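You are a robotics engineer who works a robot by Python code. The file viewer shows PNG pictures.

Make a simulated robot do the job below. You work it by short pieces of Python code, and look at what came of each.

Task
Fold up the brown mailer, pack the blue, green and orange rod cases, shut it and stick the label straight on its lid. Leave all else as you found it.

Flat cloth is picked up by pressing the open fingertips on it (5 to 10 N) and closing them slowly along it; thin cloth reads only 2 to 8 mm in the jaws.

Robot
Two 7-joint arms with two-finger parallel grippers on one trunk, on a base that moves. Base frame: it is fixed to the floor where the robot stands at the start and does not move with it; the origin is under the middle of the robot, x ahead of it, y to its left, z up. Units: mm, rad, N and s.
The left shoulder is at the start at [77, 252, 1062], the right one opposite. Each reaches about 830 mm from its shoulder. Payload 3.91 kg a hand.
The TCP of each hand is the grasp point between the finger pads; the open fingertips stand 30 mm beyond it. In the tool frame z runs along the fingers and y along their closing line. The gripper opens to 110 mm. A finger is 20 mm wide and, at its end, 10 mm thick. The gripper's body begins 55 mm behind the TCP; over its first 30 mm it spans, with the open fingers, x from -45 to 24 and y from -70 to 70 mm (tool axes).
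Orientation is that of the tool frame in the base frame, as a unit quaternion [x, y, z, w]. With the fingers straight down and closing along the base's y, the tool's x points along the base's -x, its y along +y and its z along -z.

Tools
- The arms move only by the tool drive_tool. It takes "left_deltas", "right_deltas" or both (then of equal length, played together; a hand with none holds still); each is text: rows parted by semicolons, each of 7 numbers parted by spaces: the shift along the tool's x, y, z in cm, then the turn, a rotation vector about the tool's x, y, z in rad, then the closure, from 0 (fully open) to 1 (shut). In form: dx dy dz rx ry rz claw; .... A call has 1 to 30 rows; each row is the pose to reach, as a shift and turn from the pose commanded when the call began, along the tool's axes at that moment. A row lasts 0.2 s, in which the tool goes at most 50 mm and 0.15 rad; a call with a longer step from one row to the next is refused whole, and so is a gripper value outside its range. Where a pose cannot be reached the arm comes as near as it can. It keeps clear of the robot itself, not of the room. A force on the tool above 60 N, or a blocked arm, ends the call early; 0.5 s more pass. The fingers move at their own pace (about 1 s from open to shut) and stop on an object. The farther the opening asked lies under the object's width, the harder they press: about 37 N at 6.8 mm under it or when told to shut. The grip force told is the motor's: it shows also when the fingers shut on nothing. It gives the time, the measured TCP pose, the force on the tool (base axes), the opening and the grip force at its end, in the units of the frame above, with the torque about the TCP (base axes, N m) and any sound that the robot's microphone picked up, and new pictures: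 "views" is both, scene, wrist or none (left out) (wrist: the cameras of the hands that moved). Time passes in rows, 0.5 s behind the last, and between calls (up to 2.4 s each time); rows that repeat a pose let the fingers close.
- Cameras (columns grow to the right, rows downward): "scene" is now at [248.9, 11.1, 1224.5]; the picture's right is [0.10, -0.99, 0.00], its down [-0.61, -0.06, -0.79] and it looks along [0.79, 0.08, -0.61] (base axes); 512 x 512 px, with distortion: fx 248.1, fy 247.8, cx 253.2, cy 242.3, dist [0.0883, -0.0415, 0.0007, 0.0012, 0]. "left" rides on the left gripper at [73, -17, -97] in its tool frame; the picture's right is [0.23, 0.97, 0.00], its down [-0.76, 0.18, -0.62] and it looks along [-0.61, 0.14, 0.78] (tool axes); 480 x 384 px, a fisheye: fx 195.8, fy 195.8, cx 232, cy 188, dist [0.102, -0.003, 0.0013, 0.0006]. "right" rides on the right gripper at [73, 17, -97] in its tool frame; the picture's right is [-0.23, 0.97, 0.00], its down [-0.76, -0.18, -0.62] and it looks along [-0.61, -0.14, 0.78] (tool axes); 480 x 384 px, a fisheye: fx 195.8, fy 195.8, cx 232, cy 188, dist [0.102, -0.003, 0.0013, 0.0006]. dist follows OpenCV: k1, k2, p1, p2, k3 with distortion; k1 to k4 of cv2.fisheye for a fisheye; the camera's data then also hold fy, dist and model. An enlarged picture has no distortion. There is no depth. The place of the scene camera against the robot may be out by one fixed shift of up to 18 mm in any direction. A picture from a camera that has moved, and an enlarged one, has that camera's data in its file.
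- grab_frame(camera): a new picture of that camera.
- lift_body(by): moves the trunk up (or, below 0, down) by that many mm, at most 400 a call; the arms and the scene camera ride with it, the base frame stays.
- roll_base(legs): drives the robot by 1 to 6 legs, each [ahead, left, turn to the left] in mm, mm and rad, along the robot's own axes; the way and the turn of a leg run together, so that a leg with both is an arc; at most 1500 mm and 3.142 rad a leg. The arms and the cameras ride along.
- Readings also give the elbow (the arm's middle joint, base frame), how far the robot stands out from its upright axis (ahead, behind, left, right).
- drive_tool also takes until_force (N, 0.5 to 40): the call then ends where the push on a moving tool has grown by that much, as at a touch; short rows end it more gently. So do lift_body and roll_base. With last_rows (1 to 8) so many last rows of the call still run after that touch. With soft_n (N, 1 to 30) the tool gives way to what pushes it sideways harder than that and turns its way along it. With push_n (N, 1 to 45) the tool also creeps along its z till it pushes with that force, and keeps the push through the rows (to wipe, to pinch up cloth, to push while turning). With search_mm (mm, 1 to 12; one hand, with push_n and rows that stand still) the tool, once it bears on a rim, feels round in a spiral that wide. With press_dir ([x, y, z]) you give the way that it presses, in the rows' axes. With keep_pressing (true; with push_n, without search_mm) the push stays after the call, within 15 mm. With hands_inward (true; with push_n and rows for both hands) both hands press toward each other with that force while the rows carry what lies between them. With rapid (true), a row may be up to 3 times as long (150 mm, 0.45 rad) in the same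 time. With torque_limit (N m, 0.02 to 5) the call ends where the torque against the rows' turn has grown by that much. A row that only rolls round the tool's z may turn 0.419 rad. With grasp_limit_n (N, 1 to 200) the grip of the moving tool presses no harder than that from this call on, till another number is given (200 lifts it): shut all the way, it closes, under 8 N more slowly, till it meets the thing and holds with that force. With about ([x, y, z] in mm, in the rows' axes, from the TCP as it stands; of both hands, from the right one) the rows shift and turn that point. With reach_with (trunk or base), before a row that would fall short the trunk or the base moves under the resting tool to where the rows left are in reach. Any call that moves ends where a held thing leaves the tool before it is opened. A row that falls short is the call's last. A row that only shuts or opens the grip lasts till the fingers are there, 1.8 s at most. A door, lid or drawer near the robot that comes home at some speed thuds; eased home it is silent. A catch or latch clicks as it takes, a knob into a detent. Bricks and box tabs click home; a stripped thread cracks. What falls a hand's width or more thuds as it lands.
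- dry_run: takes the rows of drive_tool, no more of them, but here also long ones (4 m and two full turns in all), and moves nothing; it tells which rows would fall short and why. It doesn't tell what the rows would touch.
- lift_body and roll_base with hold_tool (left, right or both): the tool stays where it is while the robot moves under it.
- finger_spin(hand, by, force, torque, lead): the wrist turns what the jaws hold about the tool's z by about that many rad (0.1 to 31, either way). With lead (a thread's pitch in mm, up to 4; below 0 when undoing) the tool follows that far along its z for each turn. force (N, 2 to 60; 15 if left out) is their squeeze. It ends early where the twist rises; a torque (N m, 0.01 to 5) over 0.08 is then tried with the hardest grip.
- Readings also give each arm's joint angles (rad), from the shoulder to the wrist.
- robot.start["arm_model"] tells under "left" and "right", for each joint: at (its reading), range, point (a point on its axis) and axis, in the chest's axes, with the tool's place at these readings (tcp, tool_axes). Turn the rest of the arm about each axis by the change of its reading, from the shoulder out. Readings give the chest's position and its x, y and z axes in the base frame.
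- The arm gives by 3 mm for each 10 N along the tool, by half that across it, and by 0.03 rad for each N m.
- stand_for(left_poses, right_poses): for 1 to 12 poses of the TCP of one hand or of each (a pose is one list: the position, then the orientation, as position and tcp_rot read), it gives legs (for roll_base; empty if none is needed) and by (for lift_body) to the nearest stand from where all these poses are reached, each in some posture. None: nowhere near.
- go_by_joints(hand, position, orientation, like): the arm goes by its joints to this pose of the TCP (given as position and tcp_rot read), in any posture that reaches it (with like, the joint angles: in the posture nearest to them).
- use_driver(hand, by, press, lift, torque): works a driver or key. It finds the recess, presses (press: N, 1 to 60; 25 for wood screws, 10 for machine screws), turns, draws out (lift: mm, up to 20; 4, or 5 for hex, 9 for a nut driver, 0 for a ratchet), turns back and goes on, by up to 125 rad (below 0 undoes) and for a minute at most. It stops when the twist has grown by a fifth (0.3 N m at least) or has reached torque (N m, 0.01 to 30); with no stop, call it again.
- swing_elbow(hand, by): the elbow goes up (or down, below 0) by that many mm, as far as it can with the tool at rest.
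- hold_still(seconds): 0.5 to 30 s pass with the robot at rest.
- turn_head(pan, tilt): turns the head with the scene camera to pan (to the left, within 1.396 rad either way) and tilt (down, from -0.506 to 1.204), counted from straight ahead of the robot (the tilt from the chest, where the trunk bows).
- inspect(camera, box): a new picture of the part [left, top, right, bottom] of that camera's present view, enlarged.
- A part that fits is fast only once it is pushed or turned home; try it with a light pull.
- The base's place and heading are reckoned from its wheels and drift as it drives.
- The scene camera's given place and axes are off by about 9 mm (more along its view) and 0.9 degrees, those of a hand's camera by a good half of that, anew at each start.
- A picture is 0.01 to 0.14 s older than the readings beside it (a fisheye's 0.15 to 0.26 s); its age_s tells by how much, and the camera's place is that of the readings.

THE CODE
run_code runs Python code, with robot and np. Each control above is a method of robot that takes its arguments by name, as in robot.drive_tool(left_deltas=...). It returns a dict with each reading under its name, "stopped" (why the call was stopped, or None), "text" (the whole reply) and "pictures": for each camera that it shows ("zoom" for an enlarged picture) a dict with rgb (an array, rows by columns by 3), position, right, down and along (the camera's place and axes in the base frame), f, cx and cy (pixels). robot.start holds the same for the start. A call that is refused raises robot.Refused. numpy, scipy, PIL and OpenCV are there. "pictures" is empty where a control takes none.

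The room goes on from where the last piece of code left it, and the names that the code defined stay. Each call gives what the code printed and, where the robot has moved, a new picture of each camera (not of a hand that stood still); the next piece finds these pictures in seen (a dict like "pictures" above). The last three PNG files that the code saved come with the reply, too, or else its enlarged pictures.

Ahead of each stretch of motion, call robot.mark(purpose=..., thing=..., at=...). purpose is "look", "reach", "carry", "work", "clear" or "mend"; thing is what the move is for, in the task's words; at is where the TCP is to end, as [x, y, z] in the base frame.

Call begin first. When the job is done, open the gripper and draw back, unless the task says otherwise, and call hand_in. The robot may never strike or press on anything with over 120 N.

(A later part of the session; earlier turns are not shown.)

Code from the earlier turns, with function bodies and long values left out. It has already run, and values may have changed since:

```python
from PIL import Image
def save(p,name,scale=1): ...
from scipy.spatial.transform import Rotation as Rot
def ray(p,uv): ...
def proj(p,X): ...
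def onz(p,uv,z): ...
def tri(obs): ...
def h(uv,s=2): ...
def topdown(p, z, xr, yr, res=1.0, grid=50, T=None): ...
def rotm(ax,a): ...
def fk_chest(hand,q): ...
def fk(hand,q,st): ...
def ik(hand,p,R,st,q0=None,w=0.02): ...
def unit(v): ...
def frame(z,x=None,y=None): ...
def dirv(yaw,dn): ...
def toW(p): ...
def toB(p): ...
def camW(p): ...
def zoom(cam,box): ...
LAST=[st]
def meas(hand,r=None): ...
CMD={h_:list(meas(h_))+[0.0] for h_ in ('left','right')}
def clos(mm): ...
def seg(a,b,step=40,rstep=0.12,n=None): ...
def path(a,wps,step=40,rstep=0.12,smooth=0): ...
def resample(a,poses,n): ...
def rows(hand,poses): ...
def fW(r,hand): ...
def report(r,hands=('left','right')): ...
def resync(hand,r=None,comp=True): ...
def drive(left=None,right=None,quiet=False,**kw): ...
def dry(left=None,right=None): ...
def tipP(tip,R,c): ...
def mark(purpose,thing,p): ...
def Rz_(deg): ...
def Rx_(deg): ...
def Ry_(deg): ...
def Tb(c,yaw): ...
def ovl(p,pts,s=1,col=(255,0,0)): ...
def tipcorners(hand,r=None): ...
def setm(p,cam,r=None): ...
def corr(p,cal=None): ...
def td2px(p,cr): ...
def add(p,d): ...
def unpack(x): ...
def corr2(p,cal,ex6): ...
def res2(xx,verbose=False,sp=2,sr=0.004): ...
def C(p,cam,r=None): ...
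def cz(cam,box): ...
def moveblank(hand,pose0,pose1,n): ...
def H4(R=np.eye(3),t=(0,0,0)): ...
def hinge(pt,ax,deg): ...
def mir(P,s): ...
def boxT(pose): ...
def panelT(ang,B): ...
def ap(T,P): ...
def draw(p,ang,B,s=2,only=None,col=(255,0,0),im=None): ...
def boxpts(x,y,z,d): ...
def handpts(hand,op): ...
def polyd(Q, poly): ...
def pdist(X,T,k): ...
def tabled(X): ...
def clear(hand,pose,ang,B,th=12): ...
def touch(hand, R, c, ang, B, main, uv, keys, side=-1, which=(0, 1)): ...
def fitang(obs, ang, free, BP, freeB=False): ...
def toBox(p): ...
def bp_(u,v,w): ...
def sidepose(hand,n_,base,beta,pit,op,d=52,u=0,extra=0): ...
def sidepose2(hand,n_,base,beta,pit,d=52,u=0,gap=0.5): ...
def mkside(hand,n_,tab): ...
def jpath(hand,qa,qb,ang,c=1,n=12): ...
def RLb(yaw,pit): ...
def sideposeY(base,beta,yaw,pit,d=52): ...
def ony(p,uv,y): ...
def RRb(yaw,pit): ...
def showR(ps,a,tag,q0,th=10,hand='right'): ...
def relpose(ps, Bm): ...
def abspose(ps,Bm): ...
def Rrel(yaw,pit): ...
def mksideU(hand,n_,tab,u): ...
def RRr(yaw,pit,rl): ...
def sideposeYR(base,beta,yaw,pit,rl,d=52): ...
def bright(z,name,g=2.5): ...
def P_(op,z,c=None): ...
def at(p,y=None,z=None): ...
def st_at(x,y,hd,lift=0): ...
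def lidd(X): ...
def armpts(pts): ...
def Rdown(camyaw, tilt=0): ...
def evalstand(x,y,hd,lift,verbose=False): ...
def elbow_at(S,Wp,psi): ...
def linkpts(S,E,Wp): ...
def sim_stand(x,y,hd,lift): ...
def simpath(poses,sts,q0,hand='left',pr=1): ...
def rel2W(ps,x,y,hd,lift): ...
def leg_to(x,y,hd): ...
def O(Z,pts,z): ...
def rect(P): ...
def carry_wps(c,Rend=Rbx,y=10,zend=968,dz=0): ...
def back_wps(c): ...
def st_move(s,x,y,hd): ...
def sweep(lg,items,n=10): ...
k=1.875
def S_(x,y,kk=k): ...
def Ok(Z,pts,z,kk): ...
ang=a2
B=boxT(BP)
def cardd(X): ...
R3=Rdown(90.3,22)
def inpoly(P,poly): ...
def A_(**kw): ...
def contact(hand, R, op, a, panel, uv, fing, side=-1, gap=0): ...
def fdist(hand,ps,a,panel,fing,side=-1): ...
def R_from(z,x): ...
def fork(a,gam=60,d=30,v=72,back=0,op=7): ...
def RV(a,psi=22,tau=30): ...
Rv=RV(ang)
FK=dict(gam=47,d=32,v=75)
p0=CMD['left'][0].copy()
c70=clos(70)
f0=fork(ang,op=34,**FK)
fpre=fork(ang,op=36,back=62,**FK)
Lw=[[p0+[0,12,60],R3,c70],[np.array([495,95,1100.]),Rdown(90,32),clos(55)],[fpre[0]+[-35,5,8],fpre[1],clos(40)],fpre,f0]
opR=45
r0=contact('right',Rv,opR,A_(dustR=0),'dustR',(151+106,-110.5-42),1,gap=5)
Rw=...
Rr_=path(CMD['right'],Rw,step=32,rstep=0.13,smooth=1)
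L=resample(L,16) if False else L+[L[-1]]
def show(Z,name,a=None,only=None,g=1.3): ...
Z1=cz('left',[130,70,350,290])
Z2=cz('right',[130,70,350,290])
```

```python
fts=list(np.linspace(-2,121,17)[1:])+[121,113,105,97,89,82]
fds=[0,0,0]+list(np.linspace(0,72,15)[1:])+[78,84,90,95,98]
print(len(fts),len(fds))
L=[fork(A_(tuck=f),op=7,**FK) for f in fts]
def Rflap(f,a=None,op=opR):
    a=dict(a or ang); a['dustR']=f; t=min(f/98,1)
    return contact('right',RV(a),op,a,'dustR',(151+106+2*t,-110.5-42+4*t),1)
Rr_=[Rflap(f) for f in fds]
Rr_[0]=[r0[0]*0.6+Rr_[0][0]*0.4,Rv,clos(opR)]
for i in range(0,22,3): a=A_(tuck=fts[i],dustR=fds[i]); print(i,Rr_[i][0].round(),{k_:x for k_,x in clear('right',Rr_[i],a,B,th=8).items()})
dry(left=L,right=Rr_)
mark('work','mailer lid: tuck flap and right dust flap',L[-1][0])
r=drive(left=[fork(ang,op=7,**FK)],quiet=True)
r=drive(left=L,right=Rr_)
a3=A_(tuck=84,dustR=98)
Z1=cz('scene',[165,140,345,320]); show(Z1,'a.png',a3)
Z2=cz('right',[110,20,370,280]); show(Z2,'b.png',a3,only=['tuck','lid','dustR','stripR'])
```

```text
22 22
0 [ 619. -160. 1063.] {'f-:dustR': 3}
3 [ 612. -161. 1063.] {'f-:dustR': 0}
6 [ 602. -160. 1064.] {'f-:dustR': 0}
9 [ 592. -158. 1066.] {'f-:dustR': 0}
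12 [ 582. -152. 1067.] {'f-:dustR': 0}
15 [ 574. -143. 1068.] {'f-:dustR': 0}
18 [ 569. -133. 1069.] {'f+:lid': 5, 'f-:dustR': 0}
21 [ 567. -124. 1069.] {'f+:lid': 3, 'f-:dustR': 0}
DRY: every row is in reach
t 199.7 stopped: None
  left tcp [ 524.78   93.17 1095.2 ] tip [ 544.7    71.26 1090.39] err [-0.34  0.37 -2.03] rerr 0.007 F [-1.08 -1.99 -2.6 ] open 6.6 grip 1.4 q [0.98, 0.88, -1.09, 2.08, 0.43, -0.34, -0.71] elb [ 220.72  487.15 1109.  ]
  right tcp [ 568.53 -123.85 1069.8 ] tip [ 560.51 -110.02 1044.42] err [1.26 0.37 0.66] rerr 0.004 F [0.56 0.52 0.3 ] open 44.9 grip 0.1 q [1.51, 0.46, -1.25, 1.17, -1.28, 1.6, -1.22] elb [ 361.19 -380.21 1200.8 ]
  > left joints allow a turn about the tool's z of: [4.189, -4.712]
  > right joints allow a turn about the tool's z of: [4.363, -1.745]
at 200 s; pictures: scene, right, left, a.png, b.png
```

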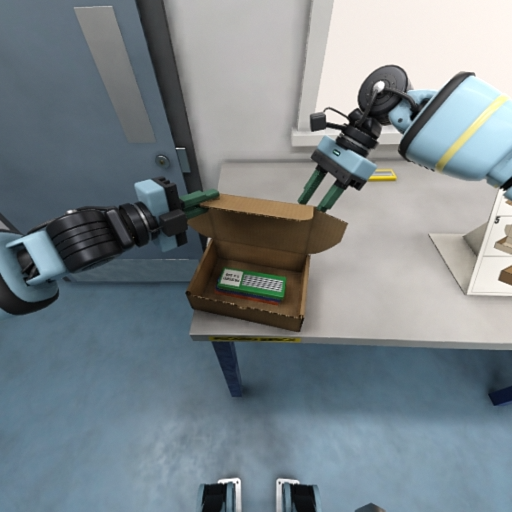

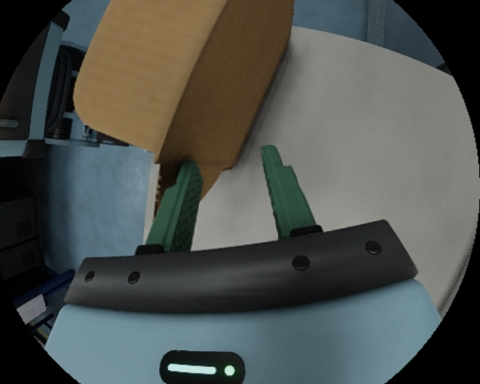

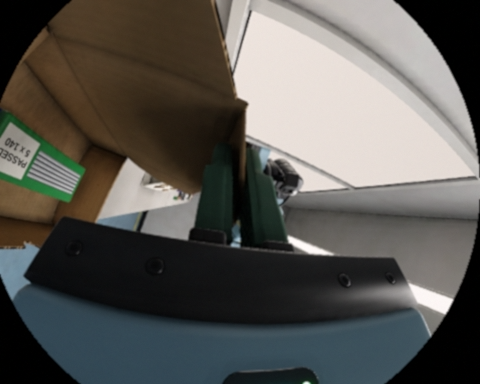

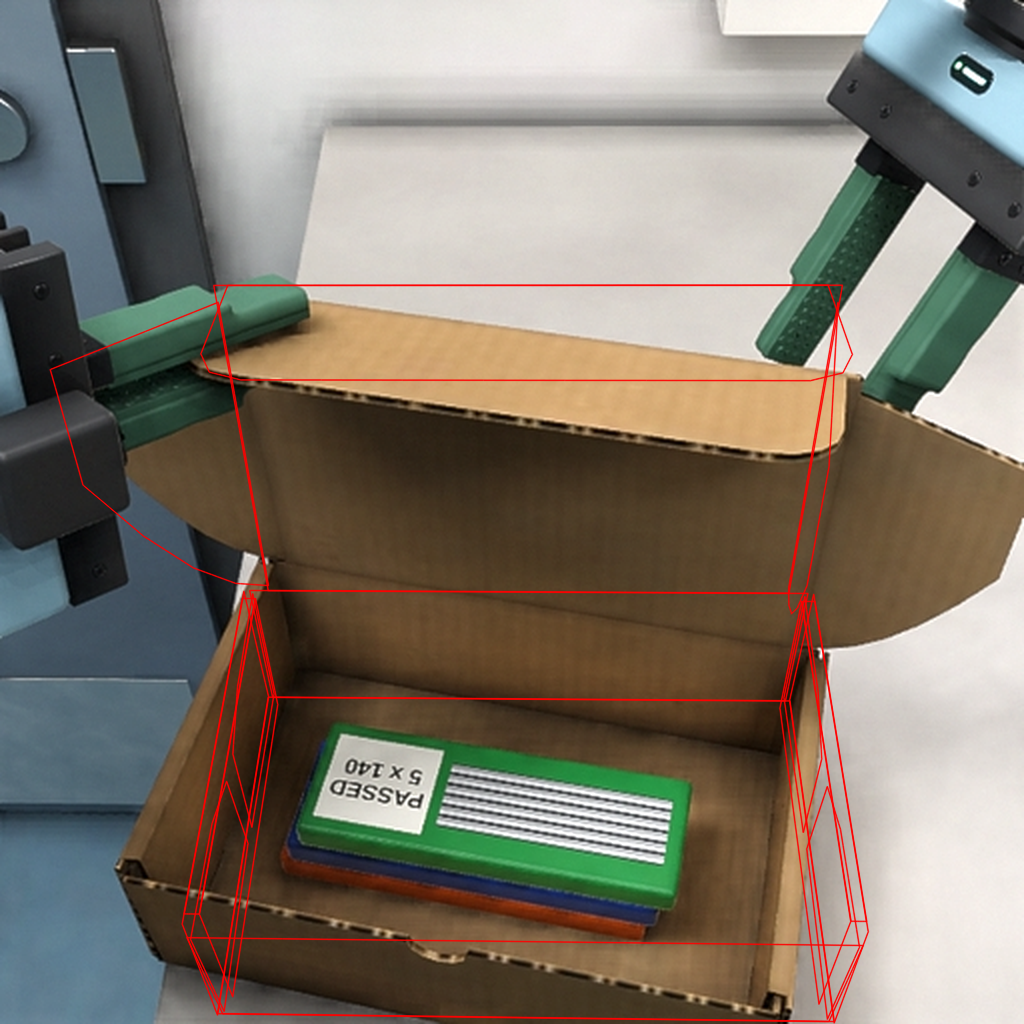

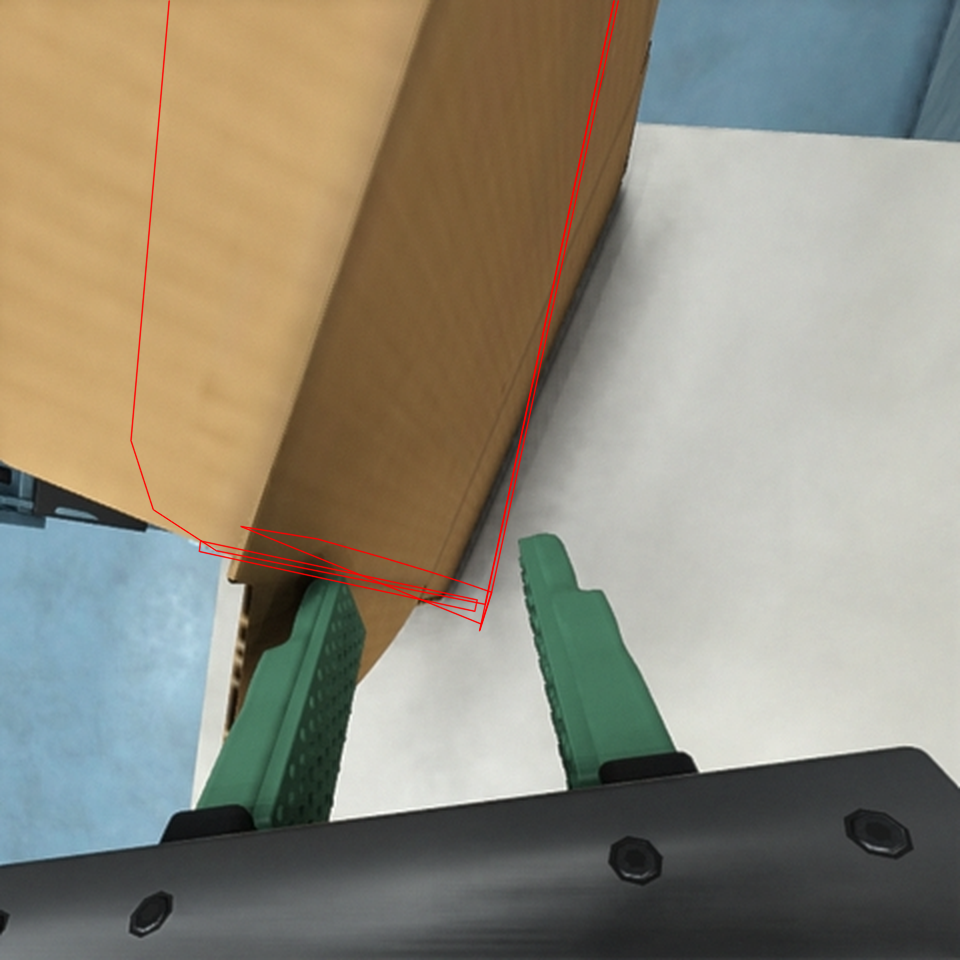

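```python
Zs=cz('scene',[175,150,355,340]); bright(Zs,'a.png',1.4); print(Zs['rgb'].shape)
Zl=cz('left',[130,30,330,230]); bright(Zl,'b.png',1.6)
Zr=cz('right',[60,20,300,260]); bright(Zr,'c.png',1.3)
```

```text
(512, 512, 3)
at 200 s; pictures: a.png, b.png, c.png
```

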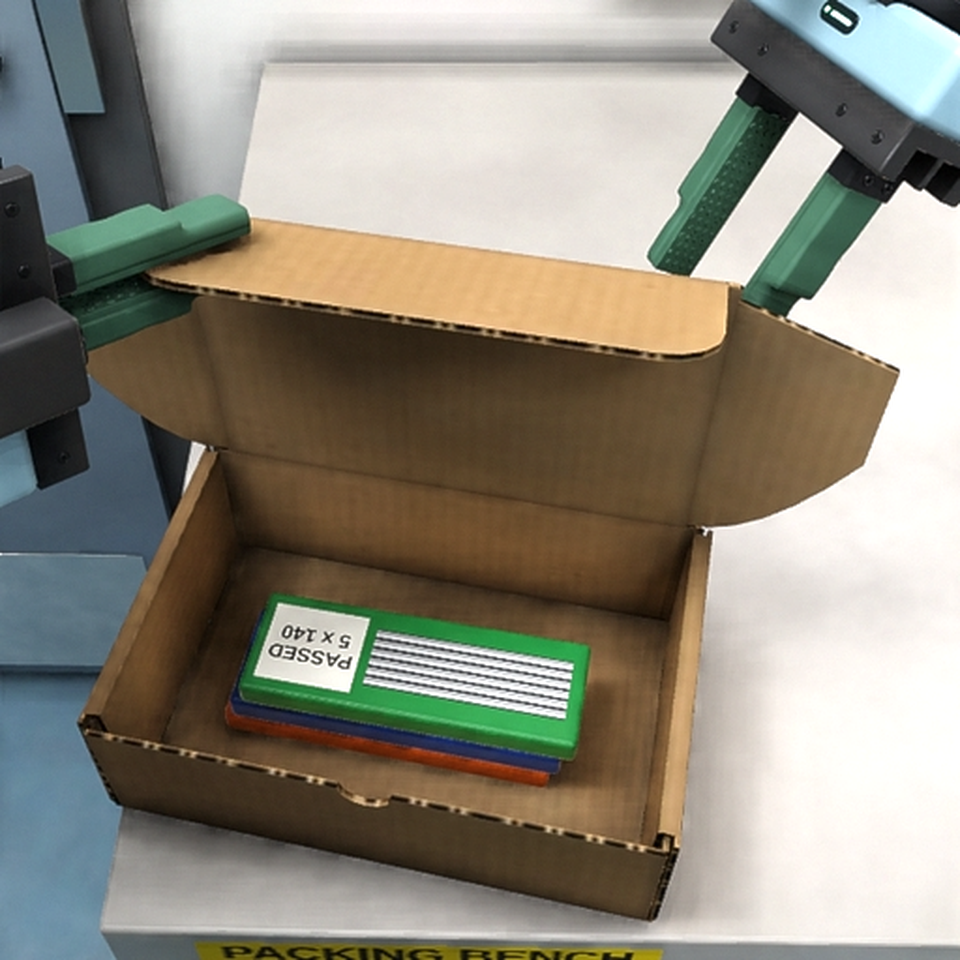

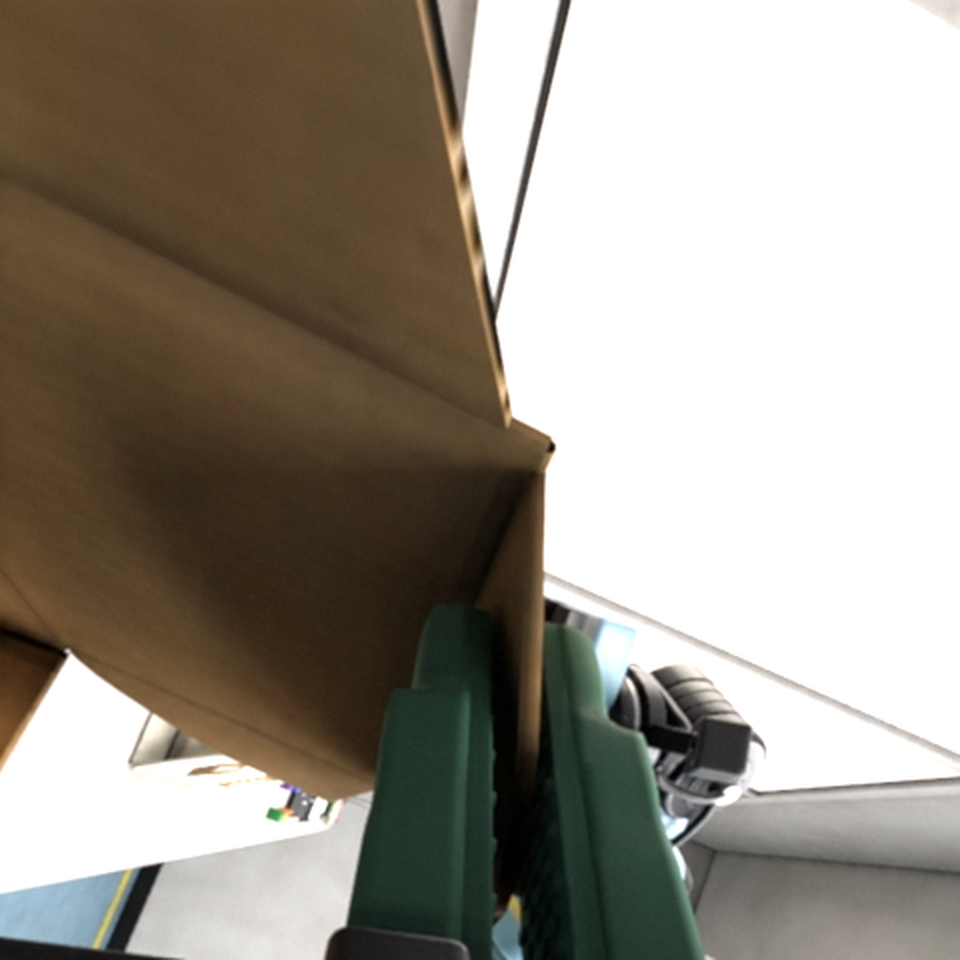

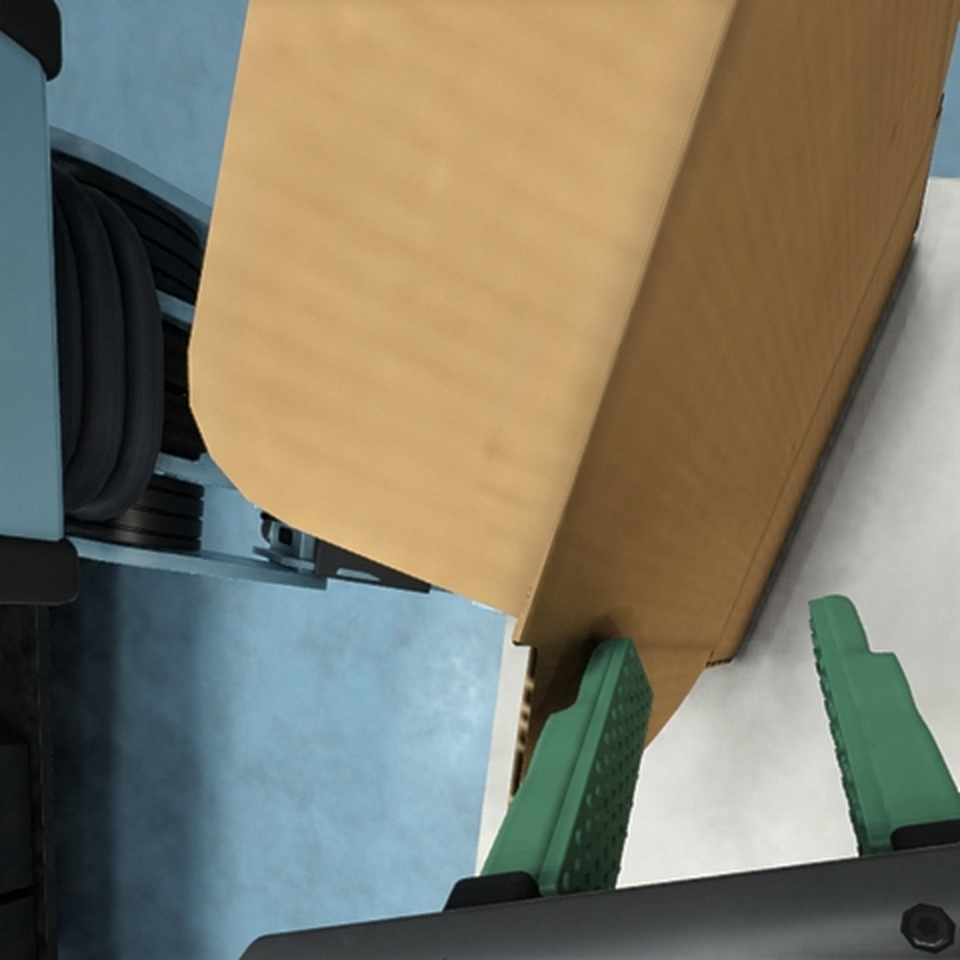

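```python
from scipy.optimize import least_squares
def B6(x):
    T=boxT(x[:3]).copy(); T[:3,:3]=T[:3,:3]@Rot.from_euler('xy',x[4:6],degrees=True).as_matrix(); T[2,3]+=x[3]; return T
def fit6(obs,a0,free,BP0,six=True):
    def un(x):
        a=dict(a0); a.update(zip(free,x[:len(free)])); y=x[len(free):]
        return a,(B6(y) if six else boxT(y))
    def f(x):
        a,Bx=un(x); T=panelT(a,Bx)
        return np.concatenate([proj(p_,ap(T[k_],[uv[0],uv[1],uv[2] if len(uv)>2 else 0]))[0]-px for p_,k_,uv,px in obs])
    x0=np.r_[[a0.get(k_,0) for k_ in free],BP0,[0,0,0] if six else []]
    s=least_squares(f,x0,loss='soft_l1'); a,Bx=un(s.x)
    print({k_:round(float(a[k_]),1) for k_ in free},s.x[len(free):],'res',s.fun.round(1)); return a,Bx,s.x[len(free):]
obs=[(Zs,'floor',(-79,122.5),S_(118,806)),(Zs,'floor',(-79,-122.5),S_(656,921)),
     (Zs,'front',(-150.5,119),S_(90,731)),(Zs,'front',(-150.5,-119),S_(668,852)),
     (Zs,'lid',(302,-111),S_(741,287)),
     (Zs,'back',(151,111),S_(226,451)),(Zs,'back',(151,-111),S_(690,526)),
     (Zs,'floor',(75,114,1.5),S_(246,547)),(Zs,'floor',(75,-114,1.5),S_(667,619)),
     (Zs,'dustR',(272,-175),S_(898,371)),(Zs,'dustR',(217,-175),S_(863,464)),
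     (Zs,'tuck',(369,-90),S_(681,357)),(Zs,'tuck',(352,-106),S_(724,337)),
     (Zr,'lid',(302,-111),S_(518,643,2)),(Zr,'tuck',(369,-90),S_(189,404,2)),(Zr,'tuck',(352,-106),S_(245,497,2)),(Zr,'floor',(79,-122.5),S_(732,661,2)),
     (Zl,'lid',(302,111),S_(551,446,2)),(Zl,'dustL',(295,110.5),S_(509,421,2)),(Zl,'dustR',(272,-175),S_(344,799,2))]
a4,B4,x4=fit6(obs,A_(tuck=80,dustR=10),['back','lid','dustR','tuck'],[483,10,-8])
for c_ in [(-79,122),(-79,-122),(79,-122),(79,122)]: print(c_,ap(B4,[c_[0],c_[1],0]))
print('table edge',Ok(Zs,[(100,927),(948,940),(265,63)],860,k))
for hd in('left','right'):
    m=meas(hd); print(hd,clear(hd,[m[0],m[1],CMD[hd][2]],a4,B4,th=12))
m=meas('left'); print('tip in tuck',(np.linalg.inv(panelT(a4,B4)['tuck'])@np.r_[m[0]+30*m[1][:,2],1]))
```

```text
{'back': 89.8, 'lid': 3.1, 'dustR': 3.2, 'tuck': 71.1} [479.31   6.77 -11.75   0.2   -0.35   0.25] res [ -0.1  -0.3   1.    0.2  -1.5   0.5   1.3  -0.1   0.6  -1.3   2.9   0.3  -1.   -0.   -1.9  -0.8   3.8   1.1   1.4   0.7   1.3  -0.1  -3.8   0.8   0.4   2.9
   0.7  -2.6 -10.2 -17.6   5.1   3.7   2.4   1.1   0.6  -1.6   0.    1.   -4.4  -1.9]
(-79, 122) [426.81 142.3  861.3 ]
(-79, -122) [377.12 -96.58 862.8 ]
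(79, -122) [ 531.8  -128.77  862.11]
(79, 122) [581.49 110.12 860.6 ]
table edge [[ 371.58  140.61  860.  ]
 [ 372.31 -218.28  860.  ]
 [1051.9   141.45  860.  ]]
left {'f+:tuck': -1, 'f-:tuck': 3}
right {'f-:lid': -1, 'f-:dustR': -1}
tip in tuck [322.94  75.05   0.73   1.  ]
at 200 s; pictures: none, as the robot has not moved
```

```python
BP=x4[:3].copy(); B=boxT(BP); ang=dict(a4); ang['dustL']=6
def dfork(hand,a,gam=48,h=92,d=36,back=0,op=7):
    s=1 if hand=='left' else -1; T=panelT(a,B)['dustL' if s>0 else 'dustR']; Rt=T[:3,:3]; g_=np.radians(gam)
    z=Rt@[-np.cos(g_),-s*np.sin(g_),0]; x=Rt@([-np.sin(g_),np.cos(g_),0] if s>0 else [np.sin(g_),np.cos(g_),0])
    R=R_from(z,x); tip=np.array(ap(T,[151+h,s*(110.5+d),0])).reshape(3)-z*back
    return [tip-30*z,R,clos(op)]
for hd,kf in(('left','dustL'),('right','dustR')):
  for gam,h_,d in((40,90,38),(46,90,38),(52,92,36),(58,94,36)):
    out=[]
    for f in(5,70,90,110):
        a=A_(tuck=71,lid=-2,**{kf:f}); ps=dfork(hd,a,gam,h_,d); out.append({k_:x for k_,x in clear(hd,ps,a,B,th=18).items() if kf not in k_ or 'B' in k_})
    print(hd,gam,out,(ps[0]-190*ps[1][:,2]).round())
```

```text
left 40 [{}, {}, {'B:tuck': 10}, {'f-:tuck': 13, 'B:tuck': -1}] [ 410.   71. 1200.]
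left 46 [{}, {}, {'B:tuck': 15}, {'B:tuck': 0}] [ 393.   69. 1185.]
left 52 [{}, {}, {}, {'B:tuck': 5}] [ 379.   67. 1170.]
left 58 [{}, {}, {}, {'B:tuck': 13}] [ 366.   66. 1153.]
right 40 [{}, {}, {'B:tuck': 10}, {'f-:tuck': 13, 'B:tuck': -1}] [ 390.  -25. 1200.]
right 46 [{}, {}, {}, {'B:tuck': 0}] [ 375.  -16. 1185.]
right 52 [{}, {}, {}, {'B:tuck': 5}] [ 364.   -9. 1170.]
right 58 [{}, {}, {}, {'B:tuck': 13}] [ 352.   -2. 1153.]
at 200 s; pictures: none, as the robot has not moved
```

```python
DF=dict(gam=60,h=94,d=36)
aR=A_(back=88.5,lid=-2,tuck=71,dustL=7,dustR=2)
cl=CMD['left']; zl=cl[1][:,2]
lpre=dfork('left',aR,back=56,op=42,**DF); lin=dfork('left',aR,op=42,**DF)
Lw=[[cl[0]-20*zl,cl[1],clos(26)],[cl[0]-62*zl+[0,10,0],cl[1],clos(34)],[lpre[0]+[-22,22,18],slerpR(cl[1],lpre[1],0.7) if 'slerpR' in globals() else (Rot.from_matrix(cl[1])*Rot.from_rotvec((Rot.from_matrix(cl[1]).inv()*Rot.from_matrix(lpre[1])).as_rotvec()*0.7)).as_matrix(),clos(42)],lpre,lin]
def slerpR(R0,R1,t): return R0@Rot.from_rotvec(Rot.from_matrix(R0.T@R1).as_rotvec()*t).as_matrix()
L=path(cl,Lw,step=28,rstep=0.145,smooth=0)
cr=CMD['right']
rpre=dfork('right',aR,back=56,op=42,**DF); rin=dfork('right',aR,op=42,**DF)
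Rw=[[cr[0]+[26,-22,8],slerpR(cr[1],rpre[1],0.15),clos(44)],[rpre[0]+[30,-12,14],slerpR(cr[1],rpre[1],0.7),clos(42)],rpre,rin]
Rr_=path(cr,Rw,step=20,rstep=0.09,smooth=0)
print(len(L),len(Rr_))
for ps in L: print('L',ps[0].round(),clear('left',ps,aR,B,th=12))
for ps in Rr_: print('R',ps[0].round(),clear('right',ps,aR,B,th=12))
fl=np.linspace(7,101,7)
o=simpath([L[-1]]+[dfork('left',dict(aR,dustL=f),op=5,**DF) for f in fl],LAST[0],[1.53,0.53,-1.19,1.25,2.03,-1.35,-0.87],pr=1)
o=simpath([Rr_[-1]]+[dfork('right',dict(aR,dustR=f),op=5,**DF) for f in fl],LAST[0],LAST[0]['right_joint angles'],hand='right',pr=1)
```

```text
16 14
L [ 512.  107. 1100.] {'f+:tuck': -1}
L [ 498.  128. 1104.] {'f+:tuck': 11}
L [ 484.  148. 1107.] {}
L [ 497.  160. 1104.] {}
L [ 510.  171. 1102.] {}
L [ 523.  183. 1100.] {}
L [ 536.  194. 1098.] {}
L [ 549.  206. 1095.] {}
L [ 562.  218. 1093.] {}
L [ 575.  229. 1091.] {}
L [ 582.  222. 1085.] {}
L [ 590.  214. 1079.] {}
L [ 597.  207. 1073.] {}
L [ 595.  191. 1063.] {}
L [ 593.  175. 1054.] {}
L [ 591.  159. 1044.] {}
R [ 580. -135. 1073.] {'f-:lid': 1, 'f-:dustR': -1}
R [ 593. -146. 1077.] {}
R [ 585. -162. 1079.] {'f-:dustR': 10}
R [ 578. -177. 1080.] {'f-:dustR': 6}
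R [ 570. -192. 1082.] {'f-:dustR': 6}
R [ 562. -208. 1083.] {'f-:dustR': 9}
R [ 554. -223. 1084.] {}
R [ 546. -239. 1086.] {}
R [ 536. -235. 1081.] {}
R [ 526. -231. 1077.] {}
R [ 516. -227. 1072.] {}
R [ 520. -211. 1063.] {}
R [ 523. -195. 1053.] {}
R [ 526. -179. 1044.] {}
0 [ 591.  159. 1044.] [ 1.21  0.54 -0.88  1.07  2.01 -1.45 -1.3 ] err 0 card 810 lid 182 elb [ 312.  397. 1124.]
1 [ 591.  159. 1044.] [ 1.2   0.54 -0.88  1.07  2.01 -1.45 -1.3 ] err 0 card 810 lid 182 elb [ 312.  396. 1124.]
2 [ 574.  158. 1045.] [ 0.99  0.64 -0.7   1.44  1.79 -1.22 -0.95] err 0 card 810 lid 180 elb [ 266.  428. 1087.]
3 [ 558.  153. 1046.] [ 0.87  0.72 -0.67  1.73  1.52 -0.99 -0.55] err 0 card 798 lid 185 elb [ 233.  451. 1074.]
4 [ 545.  143. 1047.] [ 0.81  0.76 -0.71  1.95  1.08 -0.89 -0.02] err 0 card 772 lid 181 elb [ 216.  460. 1068.]
5 [ 534.  130. 1047.] [ 0.83  0.74 -0.82  2.1   0.61 -1.01  0.52] err 0 card 736 lid 165 elb [ 222.  453. 1065.]
6 [ 527.  115. 1048.] [ 1.06  0.71 -1.16  2.16  0.3  -1.24  1.05] err 0 card 689 lid 152 elb [ 263.  443. 1099.]
7 [ 524.   98. 1047.] [ 1.48  0.58 -1.64  2.12  0.3  -1.51  1.59] err 0 card 635 lid 144 elb [ 328.  404. 1181.]
0 [ 526. -179. 1044.] [ 1.1   0.96 -1.07  1.73 -1.11  0.84 -0.91] err 0 card 193 lid 183 elb [ 239. -516. 1142.]
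1 [ 521. -178. 1044.] [ 1.08  0.99 -1.07  1.82 -1.21  0.75 -0.77] err 0 card 209 lid 181 elb [ 230. -523. 1144.]
2 [ 506. -170. 1045.] [ 1.06  1.06 -1.13  2.05 -1.79  0.56 -0.07] err 0 card 263 lid 181 elb [ 213. -537. 1151.]
3 [ 494. -159. 1046.] [ 0.55  0.75 -0.52  2.23 -2.37  1.02  0.25] err 0 card 310 lid 186 elb [ 179. -475. 1031.]
4 [ 485. -144. 1047.] [ 0.66  0.72 -0.75  2.33 -2.79  1.22  0.73] err 0 card 323 lid 181 elb [ 203. -465. 1035.]
5 [ 480. -128. 1047.] [ 1.76  0.68 -2.    2.33 -2.85  1.38  1.85] err 0 card 323 lid 165 elb [ 333. -445. 1254.]
6 [ 480. -111. 1048.] [ 1.95  0.37 -2.16  2.24 -2.59  1.59  2.23] err 0 card 344 lid 152 elb [ 370. -353. 1310.]
7 [ 484.  -95. 1047.] [ 2.    0.15 -2.17  2.07 -2.29  1.68  2.44] err 0 card 382 lid 143 elb [ 379. -282. 1329.]
at 200 s; pictures: none, as the robot has not moved
```

```python
Rw=[[cr[0]+[32,-22,8],slerpR(cr[1],rpre[1],0.15),clos(44)],[rpre[0]+[40,-14,14],slerpR(cr[1],rpre[1],0.7),clos(42)],rpre,rin]
Rr_=path(cr,Rw,step=20,rstep=0.09,smooth=0)
L=path(cl,[[cl[0]-6*zl,cl[1],clos(24)]]+Lw[1:],step=28,rstep=0.145,smooth=0)
print(len(L),len(Rr_)); dry(left=L,right=Rr_)
mark('mend','mailer lid: dust flaps',lin[0])
r=drive(left=L,right=Rr_)
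Zs=cz('scene',[165,150,355,340]); bright(Zs,'a.png',1.4)
Z1=cz('left',[130,40,350,260]); show(Z1,'b.png',aR,only=['tuck','lid','dustL'])
Z2=cz('right',[130,40,350,260]); show(Z2,'c.png',aR,only=['tuck','lid','dustR','stripR'])
```

```text
17 14
DRY: every row is in reach
t 203.9 stopped: None
  left tcp [ 592.12  159.6  1046.9 ] tip [ 589.01  133.95 1031.66] err [0.88 0.42 2.67] rerr 0.005 F [-0.44 -0.26  0.1 ] open 42.3 grip 0.2 q [1.44, 0.62, -1.39, 1.06, 2.41, -1.27, -1.45] elb [ 319.17  417.51 1181.2 ]
  right tcp [ 526.68 -178.46 1043.6 ] tip [ 531.92 -153.02 1028.58] err [ 0.33  0.7  -0.3 ] rerr 0.005 F [-0.5  -0.08  0.3 ] open 42.7 grip 0.2 q [1.1, 0.95, -1.07, 1.73, -1.11, 0.84, -0.92] elb [ 239.98 -514.13 1137.9 ]
  > left joints allow a turn about the tool's z of: [1.571, -4.538]
  > right joints allow a turn about the tool's z of: [4.887, -2.094]
at 204 s; pictures: scene, right, left, a.png, b.png, c.png
```

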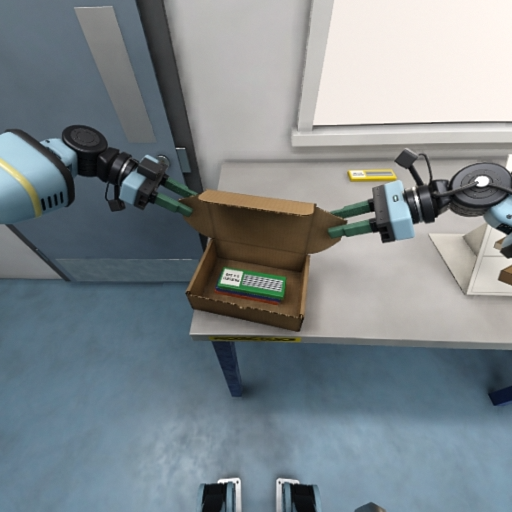

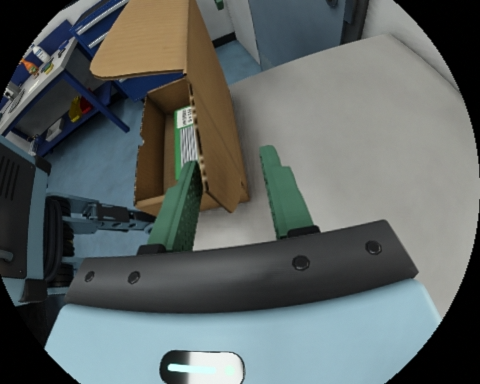

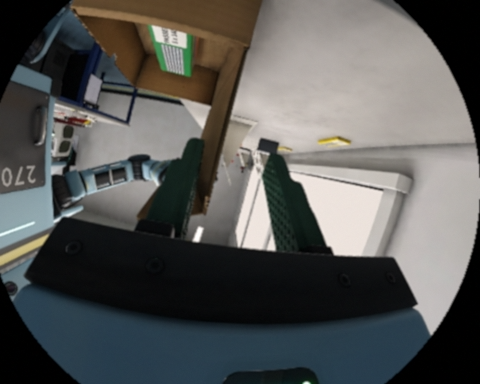

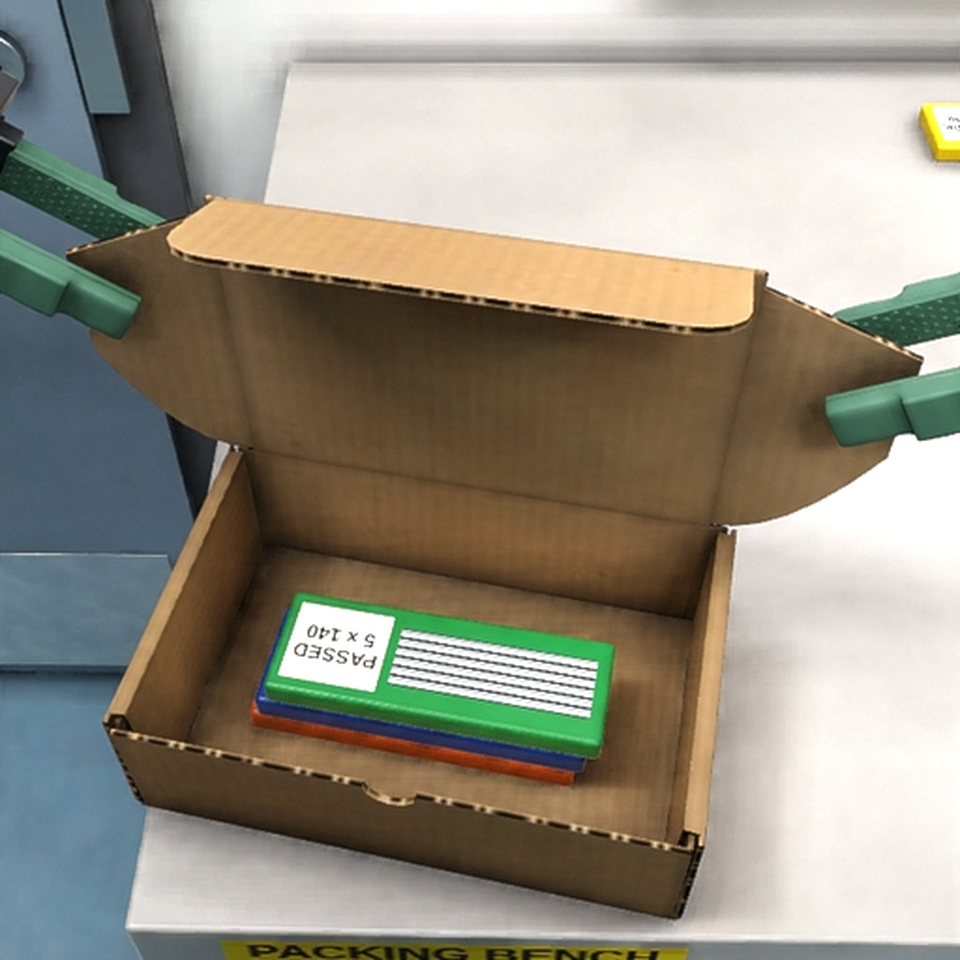

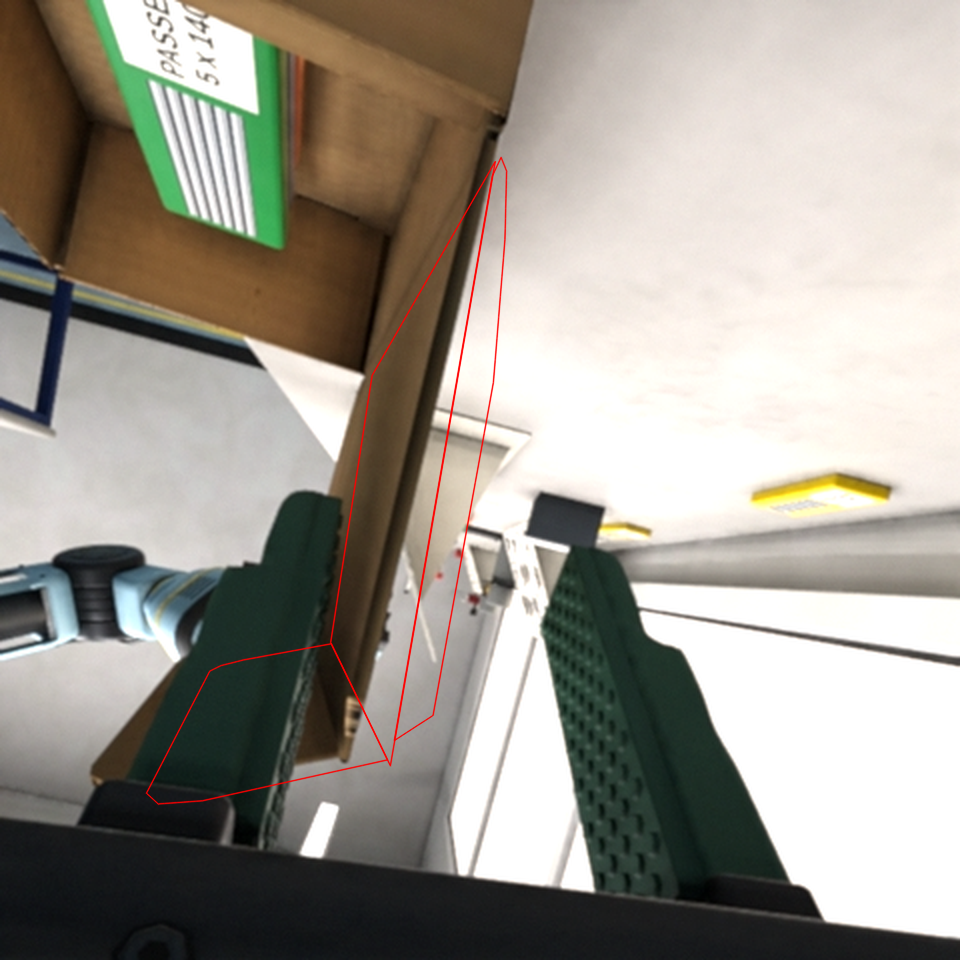

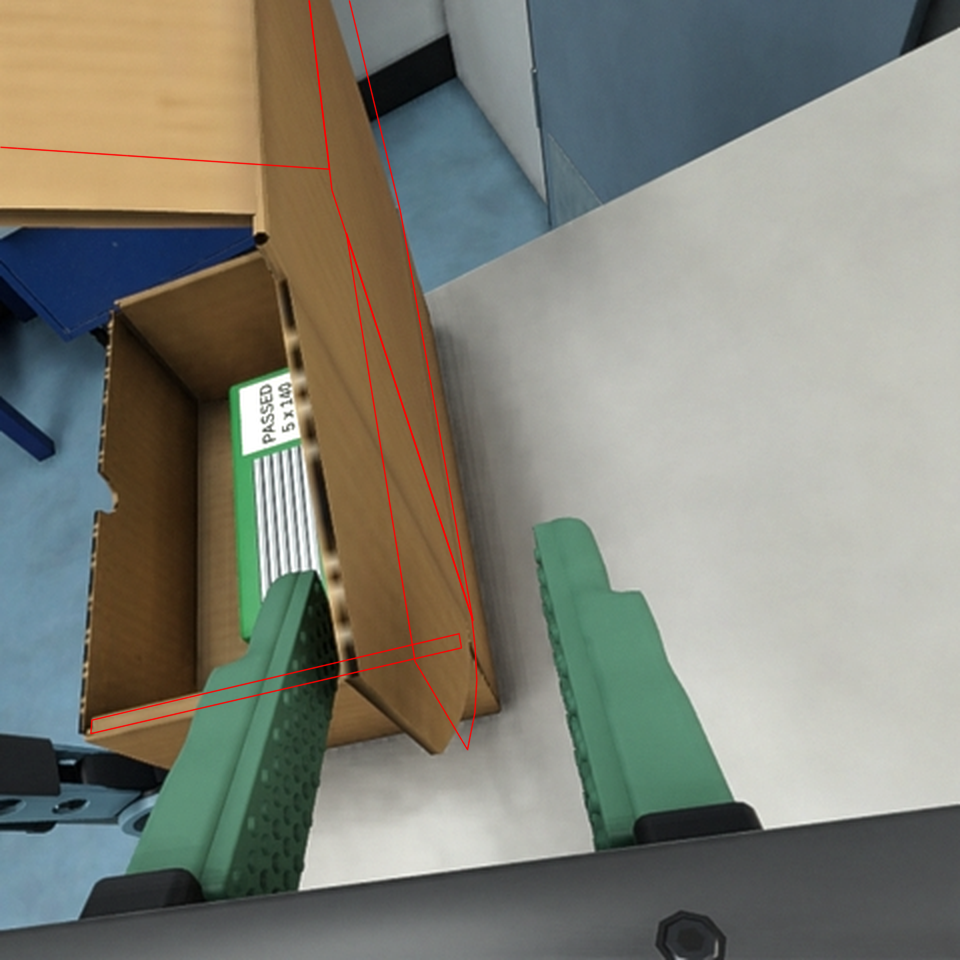

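```python
obs=[(Zs,'floor',(-79,122.5),S_(139,804)),(Zs,'floor',(-79,-122.5),S_(680,919)),
     (Zs,'front',(-150.5,119),S_(113,731)),(Zs,'front',(-150.5,-119),S_(693,850)),
     (Zs,'lid',(302,-111),S_(766,273)),(Zs,'lid',(302,111),S_(207,198)),
     (Zs,'back',(151,111),S_(253,450)),(Zs,'back',(151,-111),S_(714,525)),
     (Zs,'floor',(75,114,1.5),S_(267,546)),(Zs,'floor',(75,-114,1.5),S_(690,617)),
     (Zs,'dustR',(272,-175),S_(922,360)),(Zs,'dustR',(217,-175),S_(890,454)),(Zs,'dustL',(272,175),S_(66,253)),
     (Zs,'tuck',(369,-90),S_(708,330)),(Zs,'tuck',(369,90),S_(190,258)),
     (Z2,'lid',(302,-111),S_(261,239,2)),(Z2,'dustR',(272,-175),S_(349,679,2)),(Z2,'dustR',(217,-175),S_(436,754,2)),(Z2,'floor',(79,-122.5),S_(500,711,2)),(Z2,'front',(-150.5,119),S_(111,312,2)),(Z2,'front',(-150.5,-119),S_(84,728,2)),
     (Z1,'lid',(302,111),S_(346,759,2)),(Z1,'dustL',(272,175),S_(353,715,2))]
a5,B5,x5=fit6(obs,aR,['back','lid','dustR','dustL','tuck','front'],BP,six=False)
BP=x5.copy(); B=boxT(BP); ang=dict(a5)
aF=A_(lid=89-a5['back'])
fl=np.linspace(8,101,14)
L=[dfork('left',dict(aF,dustL=f),op=5,**DF) for f in fl]; Rr_=[dfork('right',dict(aF,dustR=f),op=5,**DF) for f in fl]
print(L[0][0]-CMD['left'][0],Rr_[0][0]-CMD['right'][0])
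dry(left=L,right=Rr_)
```

```text
{'back': 89.6, 'lid': 0.6, 'dustR': 3.1, 'dustL': 10.6, 'tuck': 68.6, 'front': 87.4} [479.27   7.52 -11.66] res [  1.6   0.4   0.7   1.2   0.2  -1.    1.2  -0.4   2.    0.8  -0.2   0.8   1.5   0.3  -0.9   0.7  -0.5  -0.9   4.    2.1   2.1   2.1   0.1   2.9   0.5   1.6
  -1.    0.1   0.3  -0.3  -0.5 -14.7   0.   -4.6   0.4  -1.6   3.6  -1.5  -1.2  -4.7  -2.4   1.6   0.7   0.6   0.5  -8.2]
[-7.46  2.27 -0.1 ] [-12.06   3.95   0.23]
DRY: every row is in reach
at 204 s; pictures: scene
```

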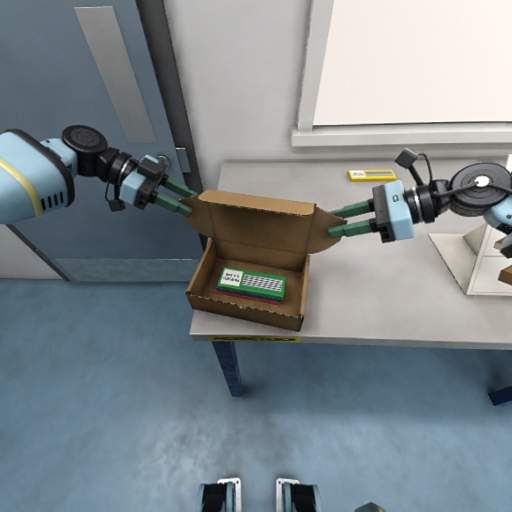

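```python
def box_about_hinge(BP0,yaw):
    hc=np.array([BP0[0],BP0[1],0])+Rz_(BP0[2])@np.array([77.5,0,0]); c=hc-Rz_(yaw)@np.array([77.5,0,0]); return np.array([c[0],c[1],yaw])
BP0=BP.copy()
seq=[(8,8,0)]+[(f,f,np.clip((f-25)/70,0,1)) for f in np.linspace(8,101,14)[1:]]+[(101,101,1)]+[(f,f,1) for f in np.linspace(101,58,7)[1:]]
L=[];Rr_=[]
for fL,fR,t in seq:
    B=boxT(box_about_hinge(BP0,BP0[2]*(1-t)))
    L.append(dfork('left',dict(aF,dustL=fL),op=5,**DF)); Rr_.append(dfork('right',dict(aF,dustR=fR),op=5,**DF))
BPn=box_about_hinge(BP0,0); B=boxT(BPn); print(BPn)
L0=[L[0][0],L[0][1],clos(18)]; R0=[Rr_[0][0],Rr_[0][1],clos(18)]
L=[L0,L[0]]+L; Rr_=[R0,Rr_[0]]+Rr_
mx=max(np.linalg.norm(Rot.from_matrix(a_[1].T@b_[1]).as_rotvec()) for S_l in(L,Rr_) for a_,b_ in zip(S_l,S_l[1:])); print(len(L),mx)
dry(left=L,right=Rr_)
```

```text
[477.67  -8.15   0.  ]
23 0.14565951978470312
DRY: every row is in reach
at 204 s; pictures: scene
```

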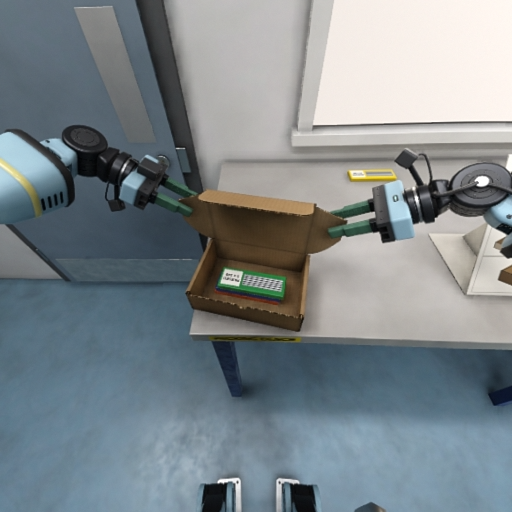

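```python
mark('work','mailer lid: dust flaps',L[15][0])
L=L[:1]+L[2:]; Rr_=Rr_[:1]+Rr_[2:]
r=drive(left=L[:15],right=Rr_[:15])
a3=dict(aF,dustL=98,dustR=98)
Z1=cz('left',[130,20,350,240]); show(Z1,'b.png',a3,only=['tuck','lid','dustL','stripL'])
Z2=cz('right',[130,20,350,240]); show(Z2,'c.png',a3,only=['tuck','lid','dustR','stripR'])
```

```text
t 210.6 stopped: None
  left tcp [ 496.4    91.89 1046.2 ] tip [ 521.64   96.63 1030.69] err [-0.29  1.36  1.16] rerr 0.009 F [0.55 2.01 0.  ] open 5.0 grip 0.5 q [1.2, 0.46, -1.41, 2.14, 0.08, -1.84, 1.52] elb [ 314.66  367.03 1104.1 ]
  right tcp [ 496.68 -106.26 1043.1 ] tip [ 521.9  -111.29 1027.65] err [-0.01  0.56 -1.94] rerr 0.005 F [-0.19 -2.41  0.  ] open 5.8 grip 1.4 q [1.74, 0.4, -1.97, 2.15, 0.45, -1.73, -1.06] elb [ 374.21 -365.68 1248.8 ]
  > left joints allow a turn about the tool's z of: [5.585, -2.443]
  > right joints allow a turn about the tool's z of: [5.411, -2.443]
at 211 s; pictures: scene, right, left, b.png, c.png
```

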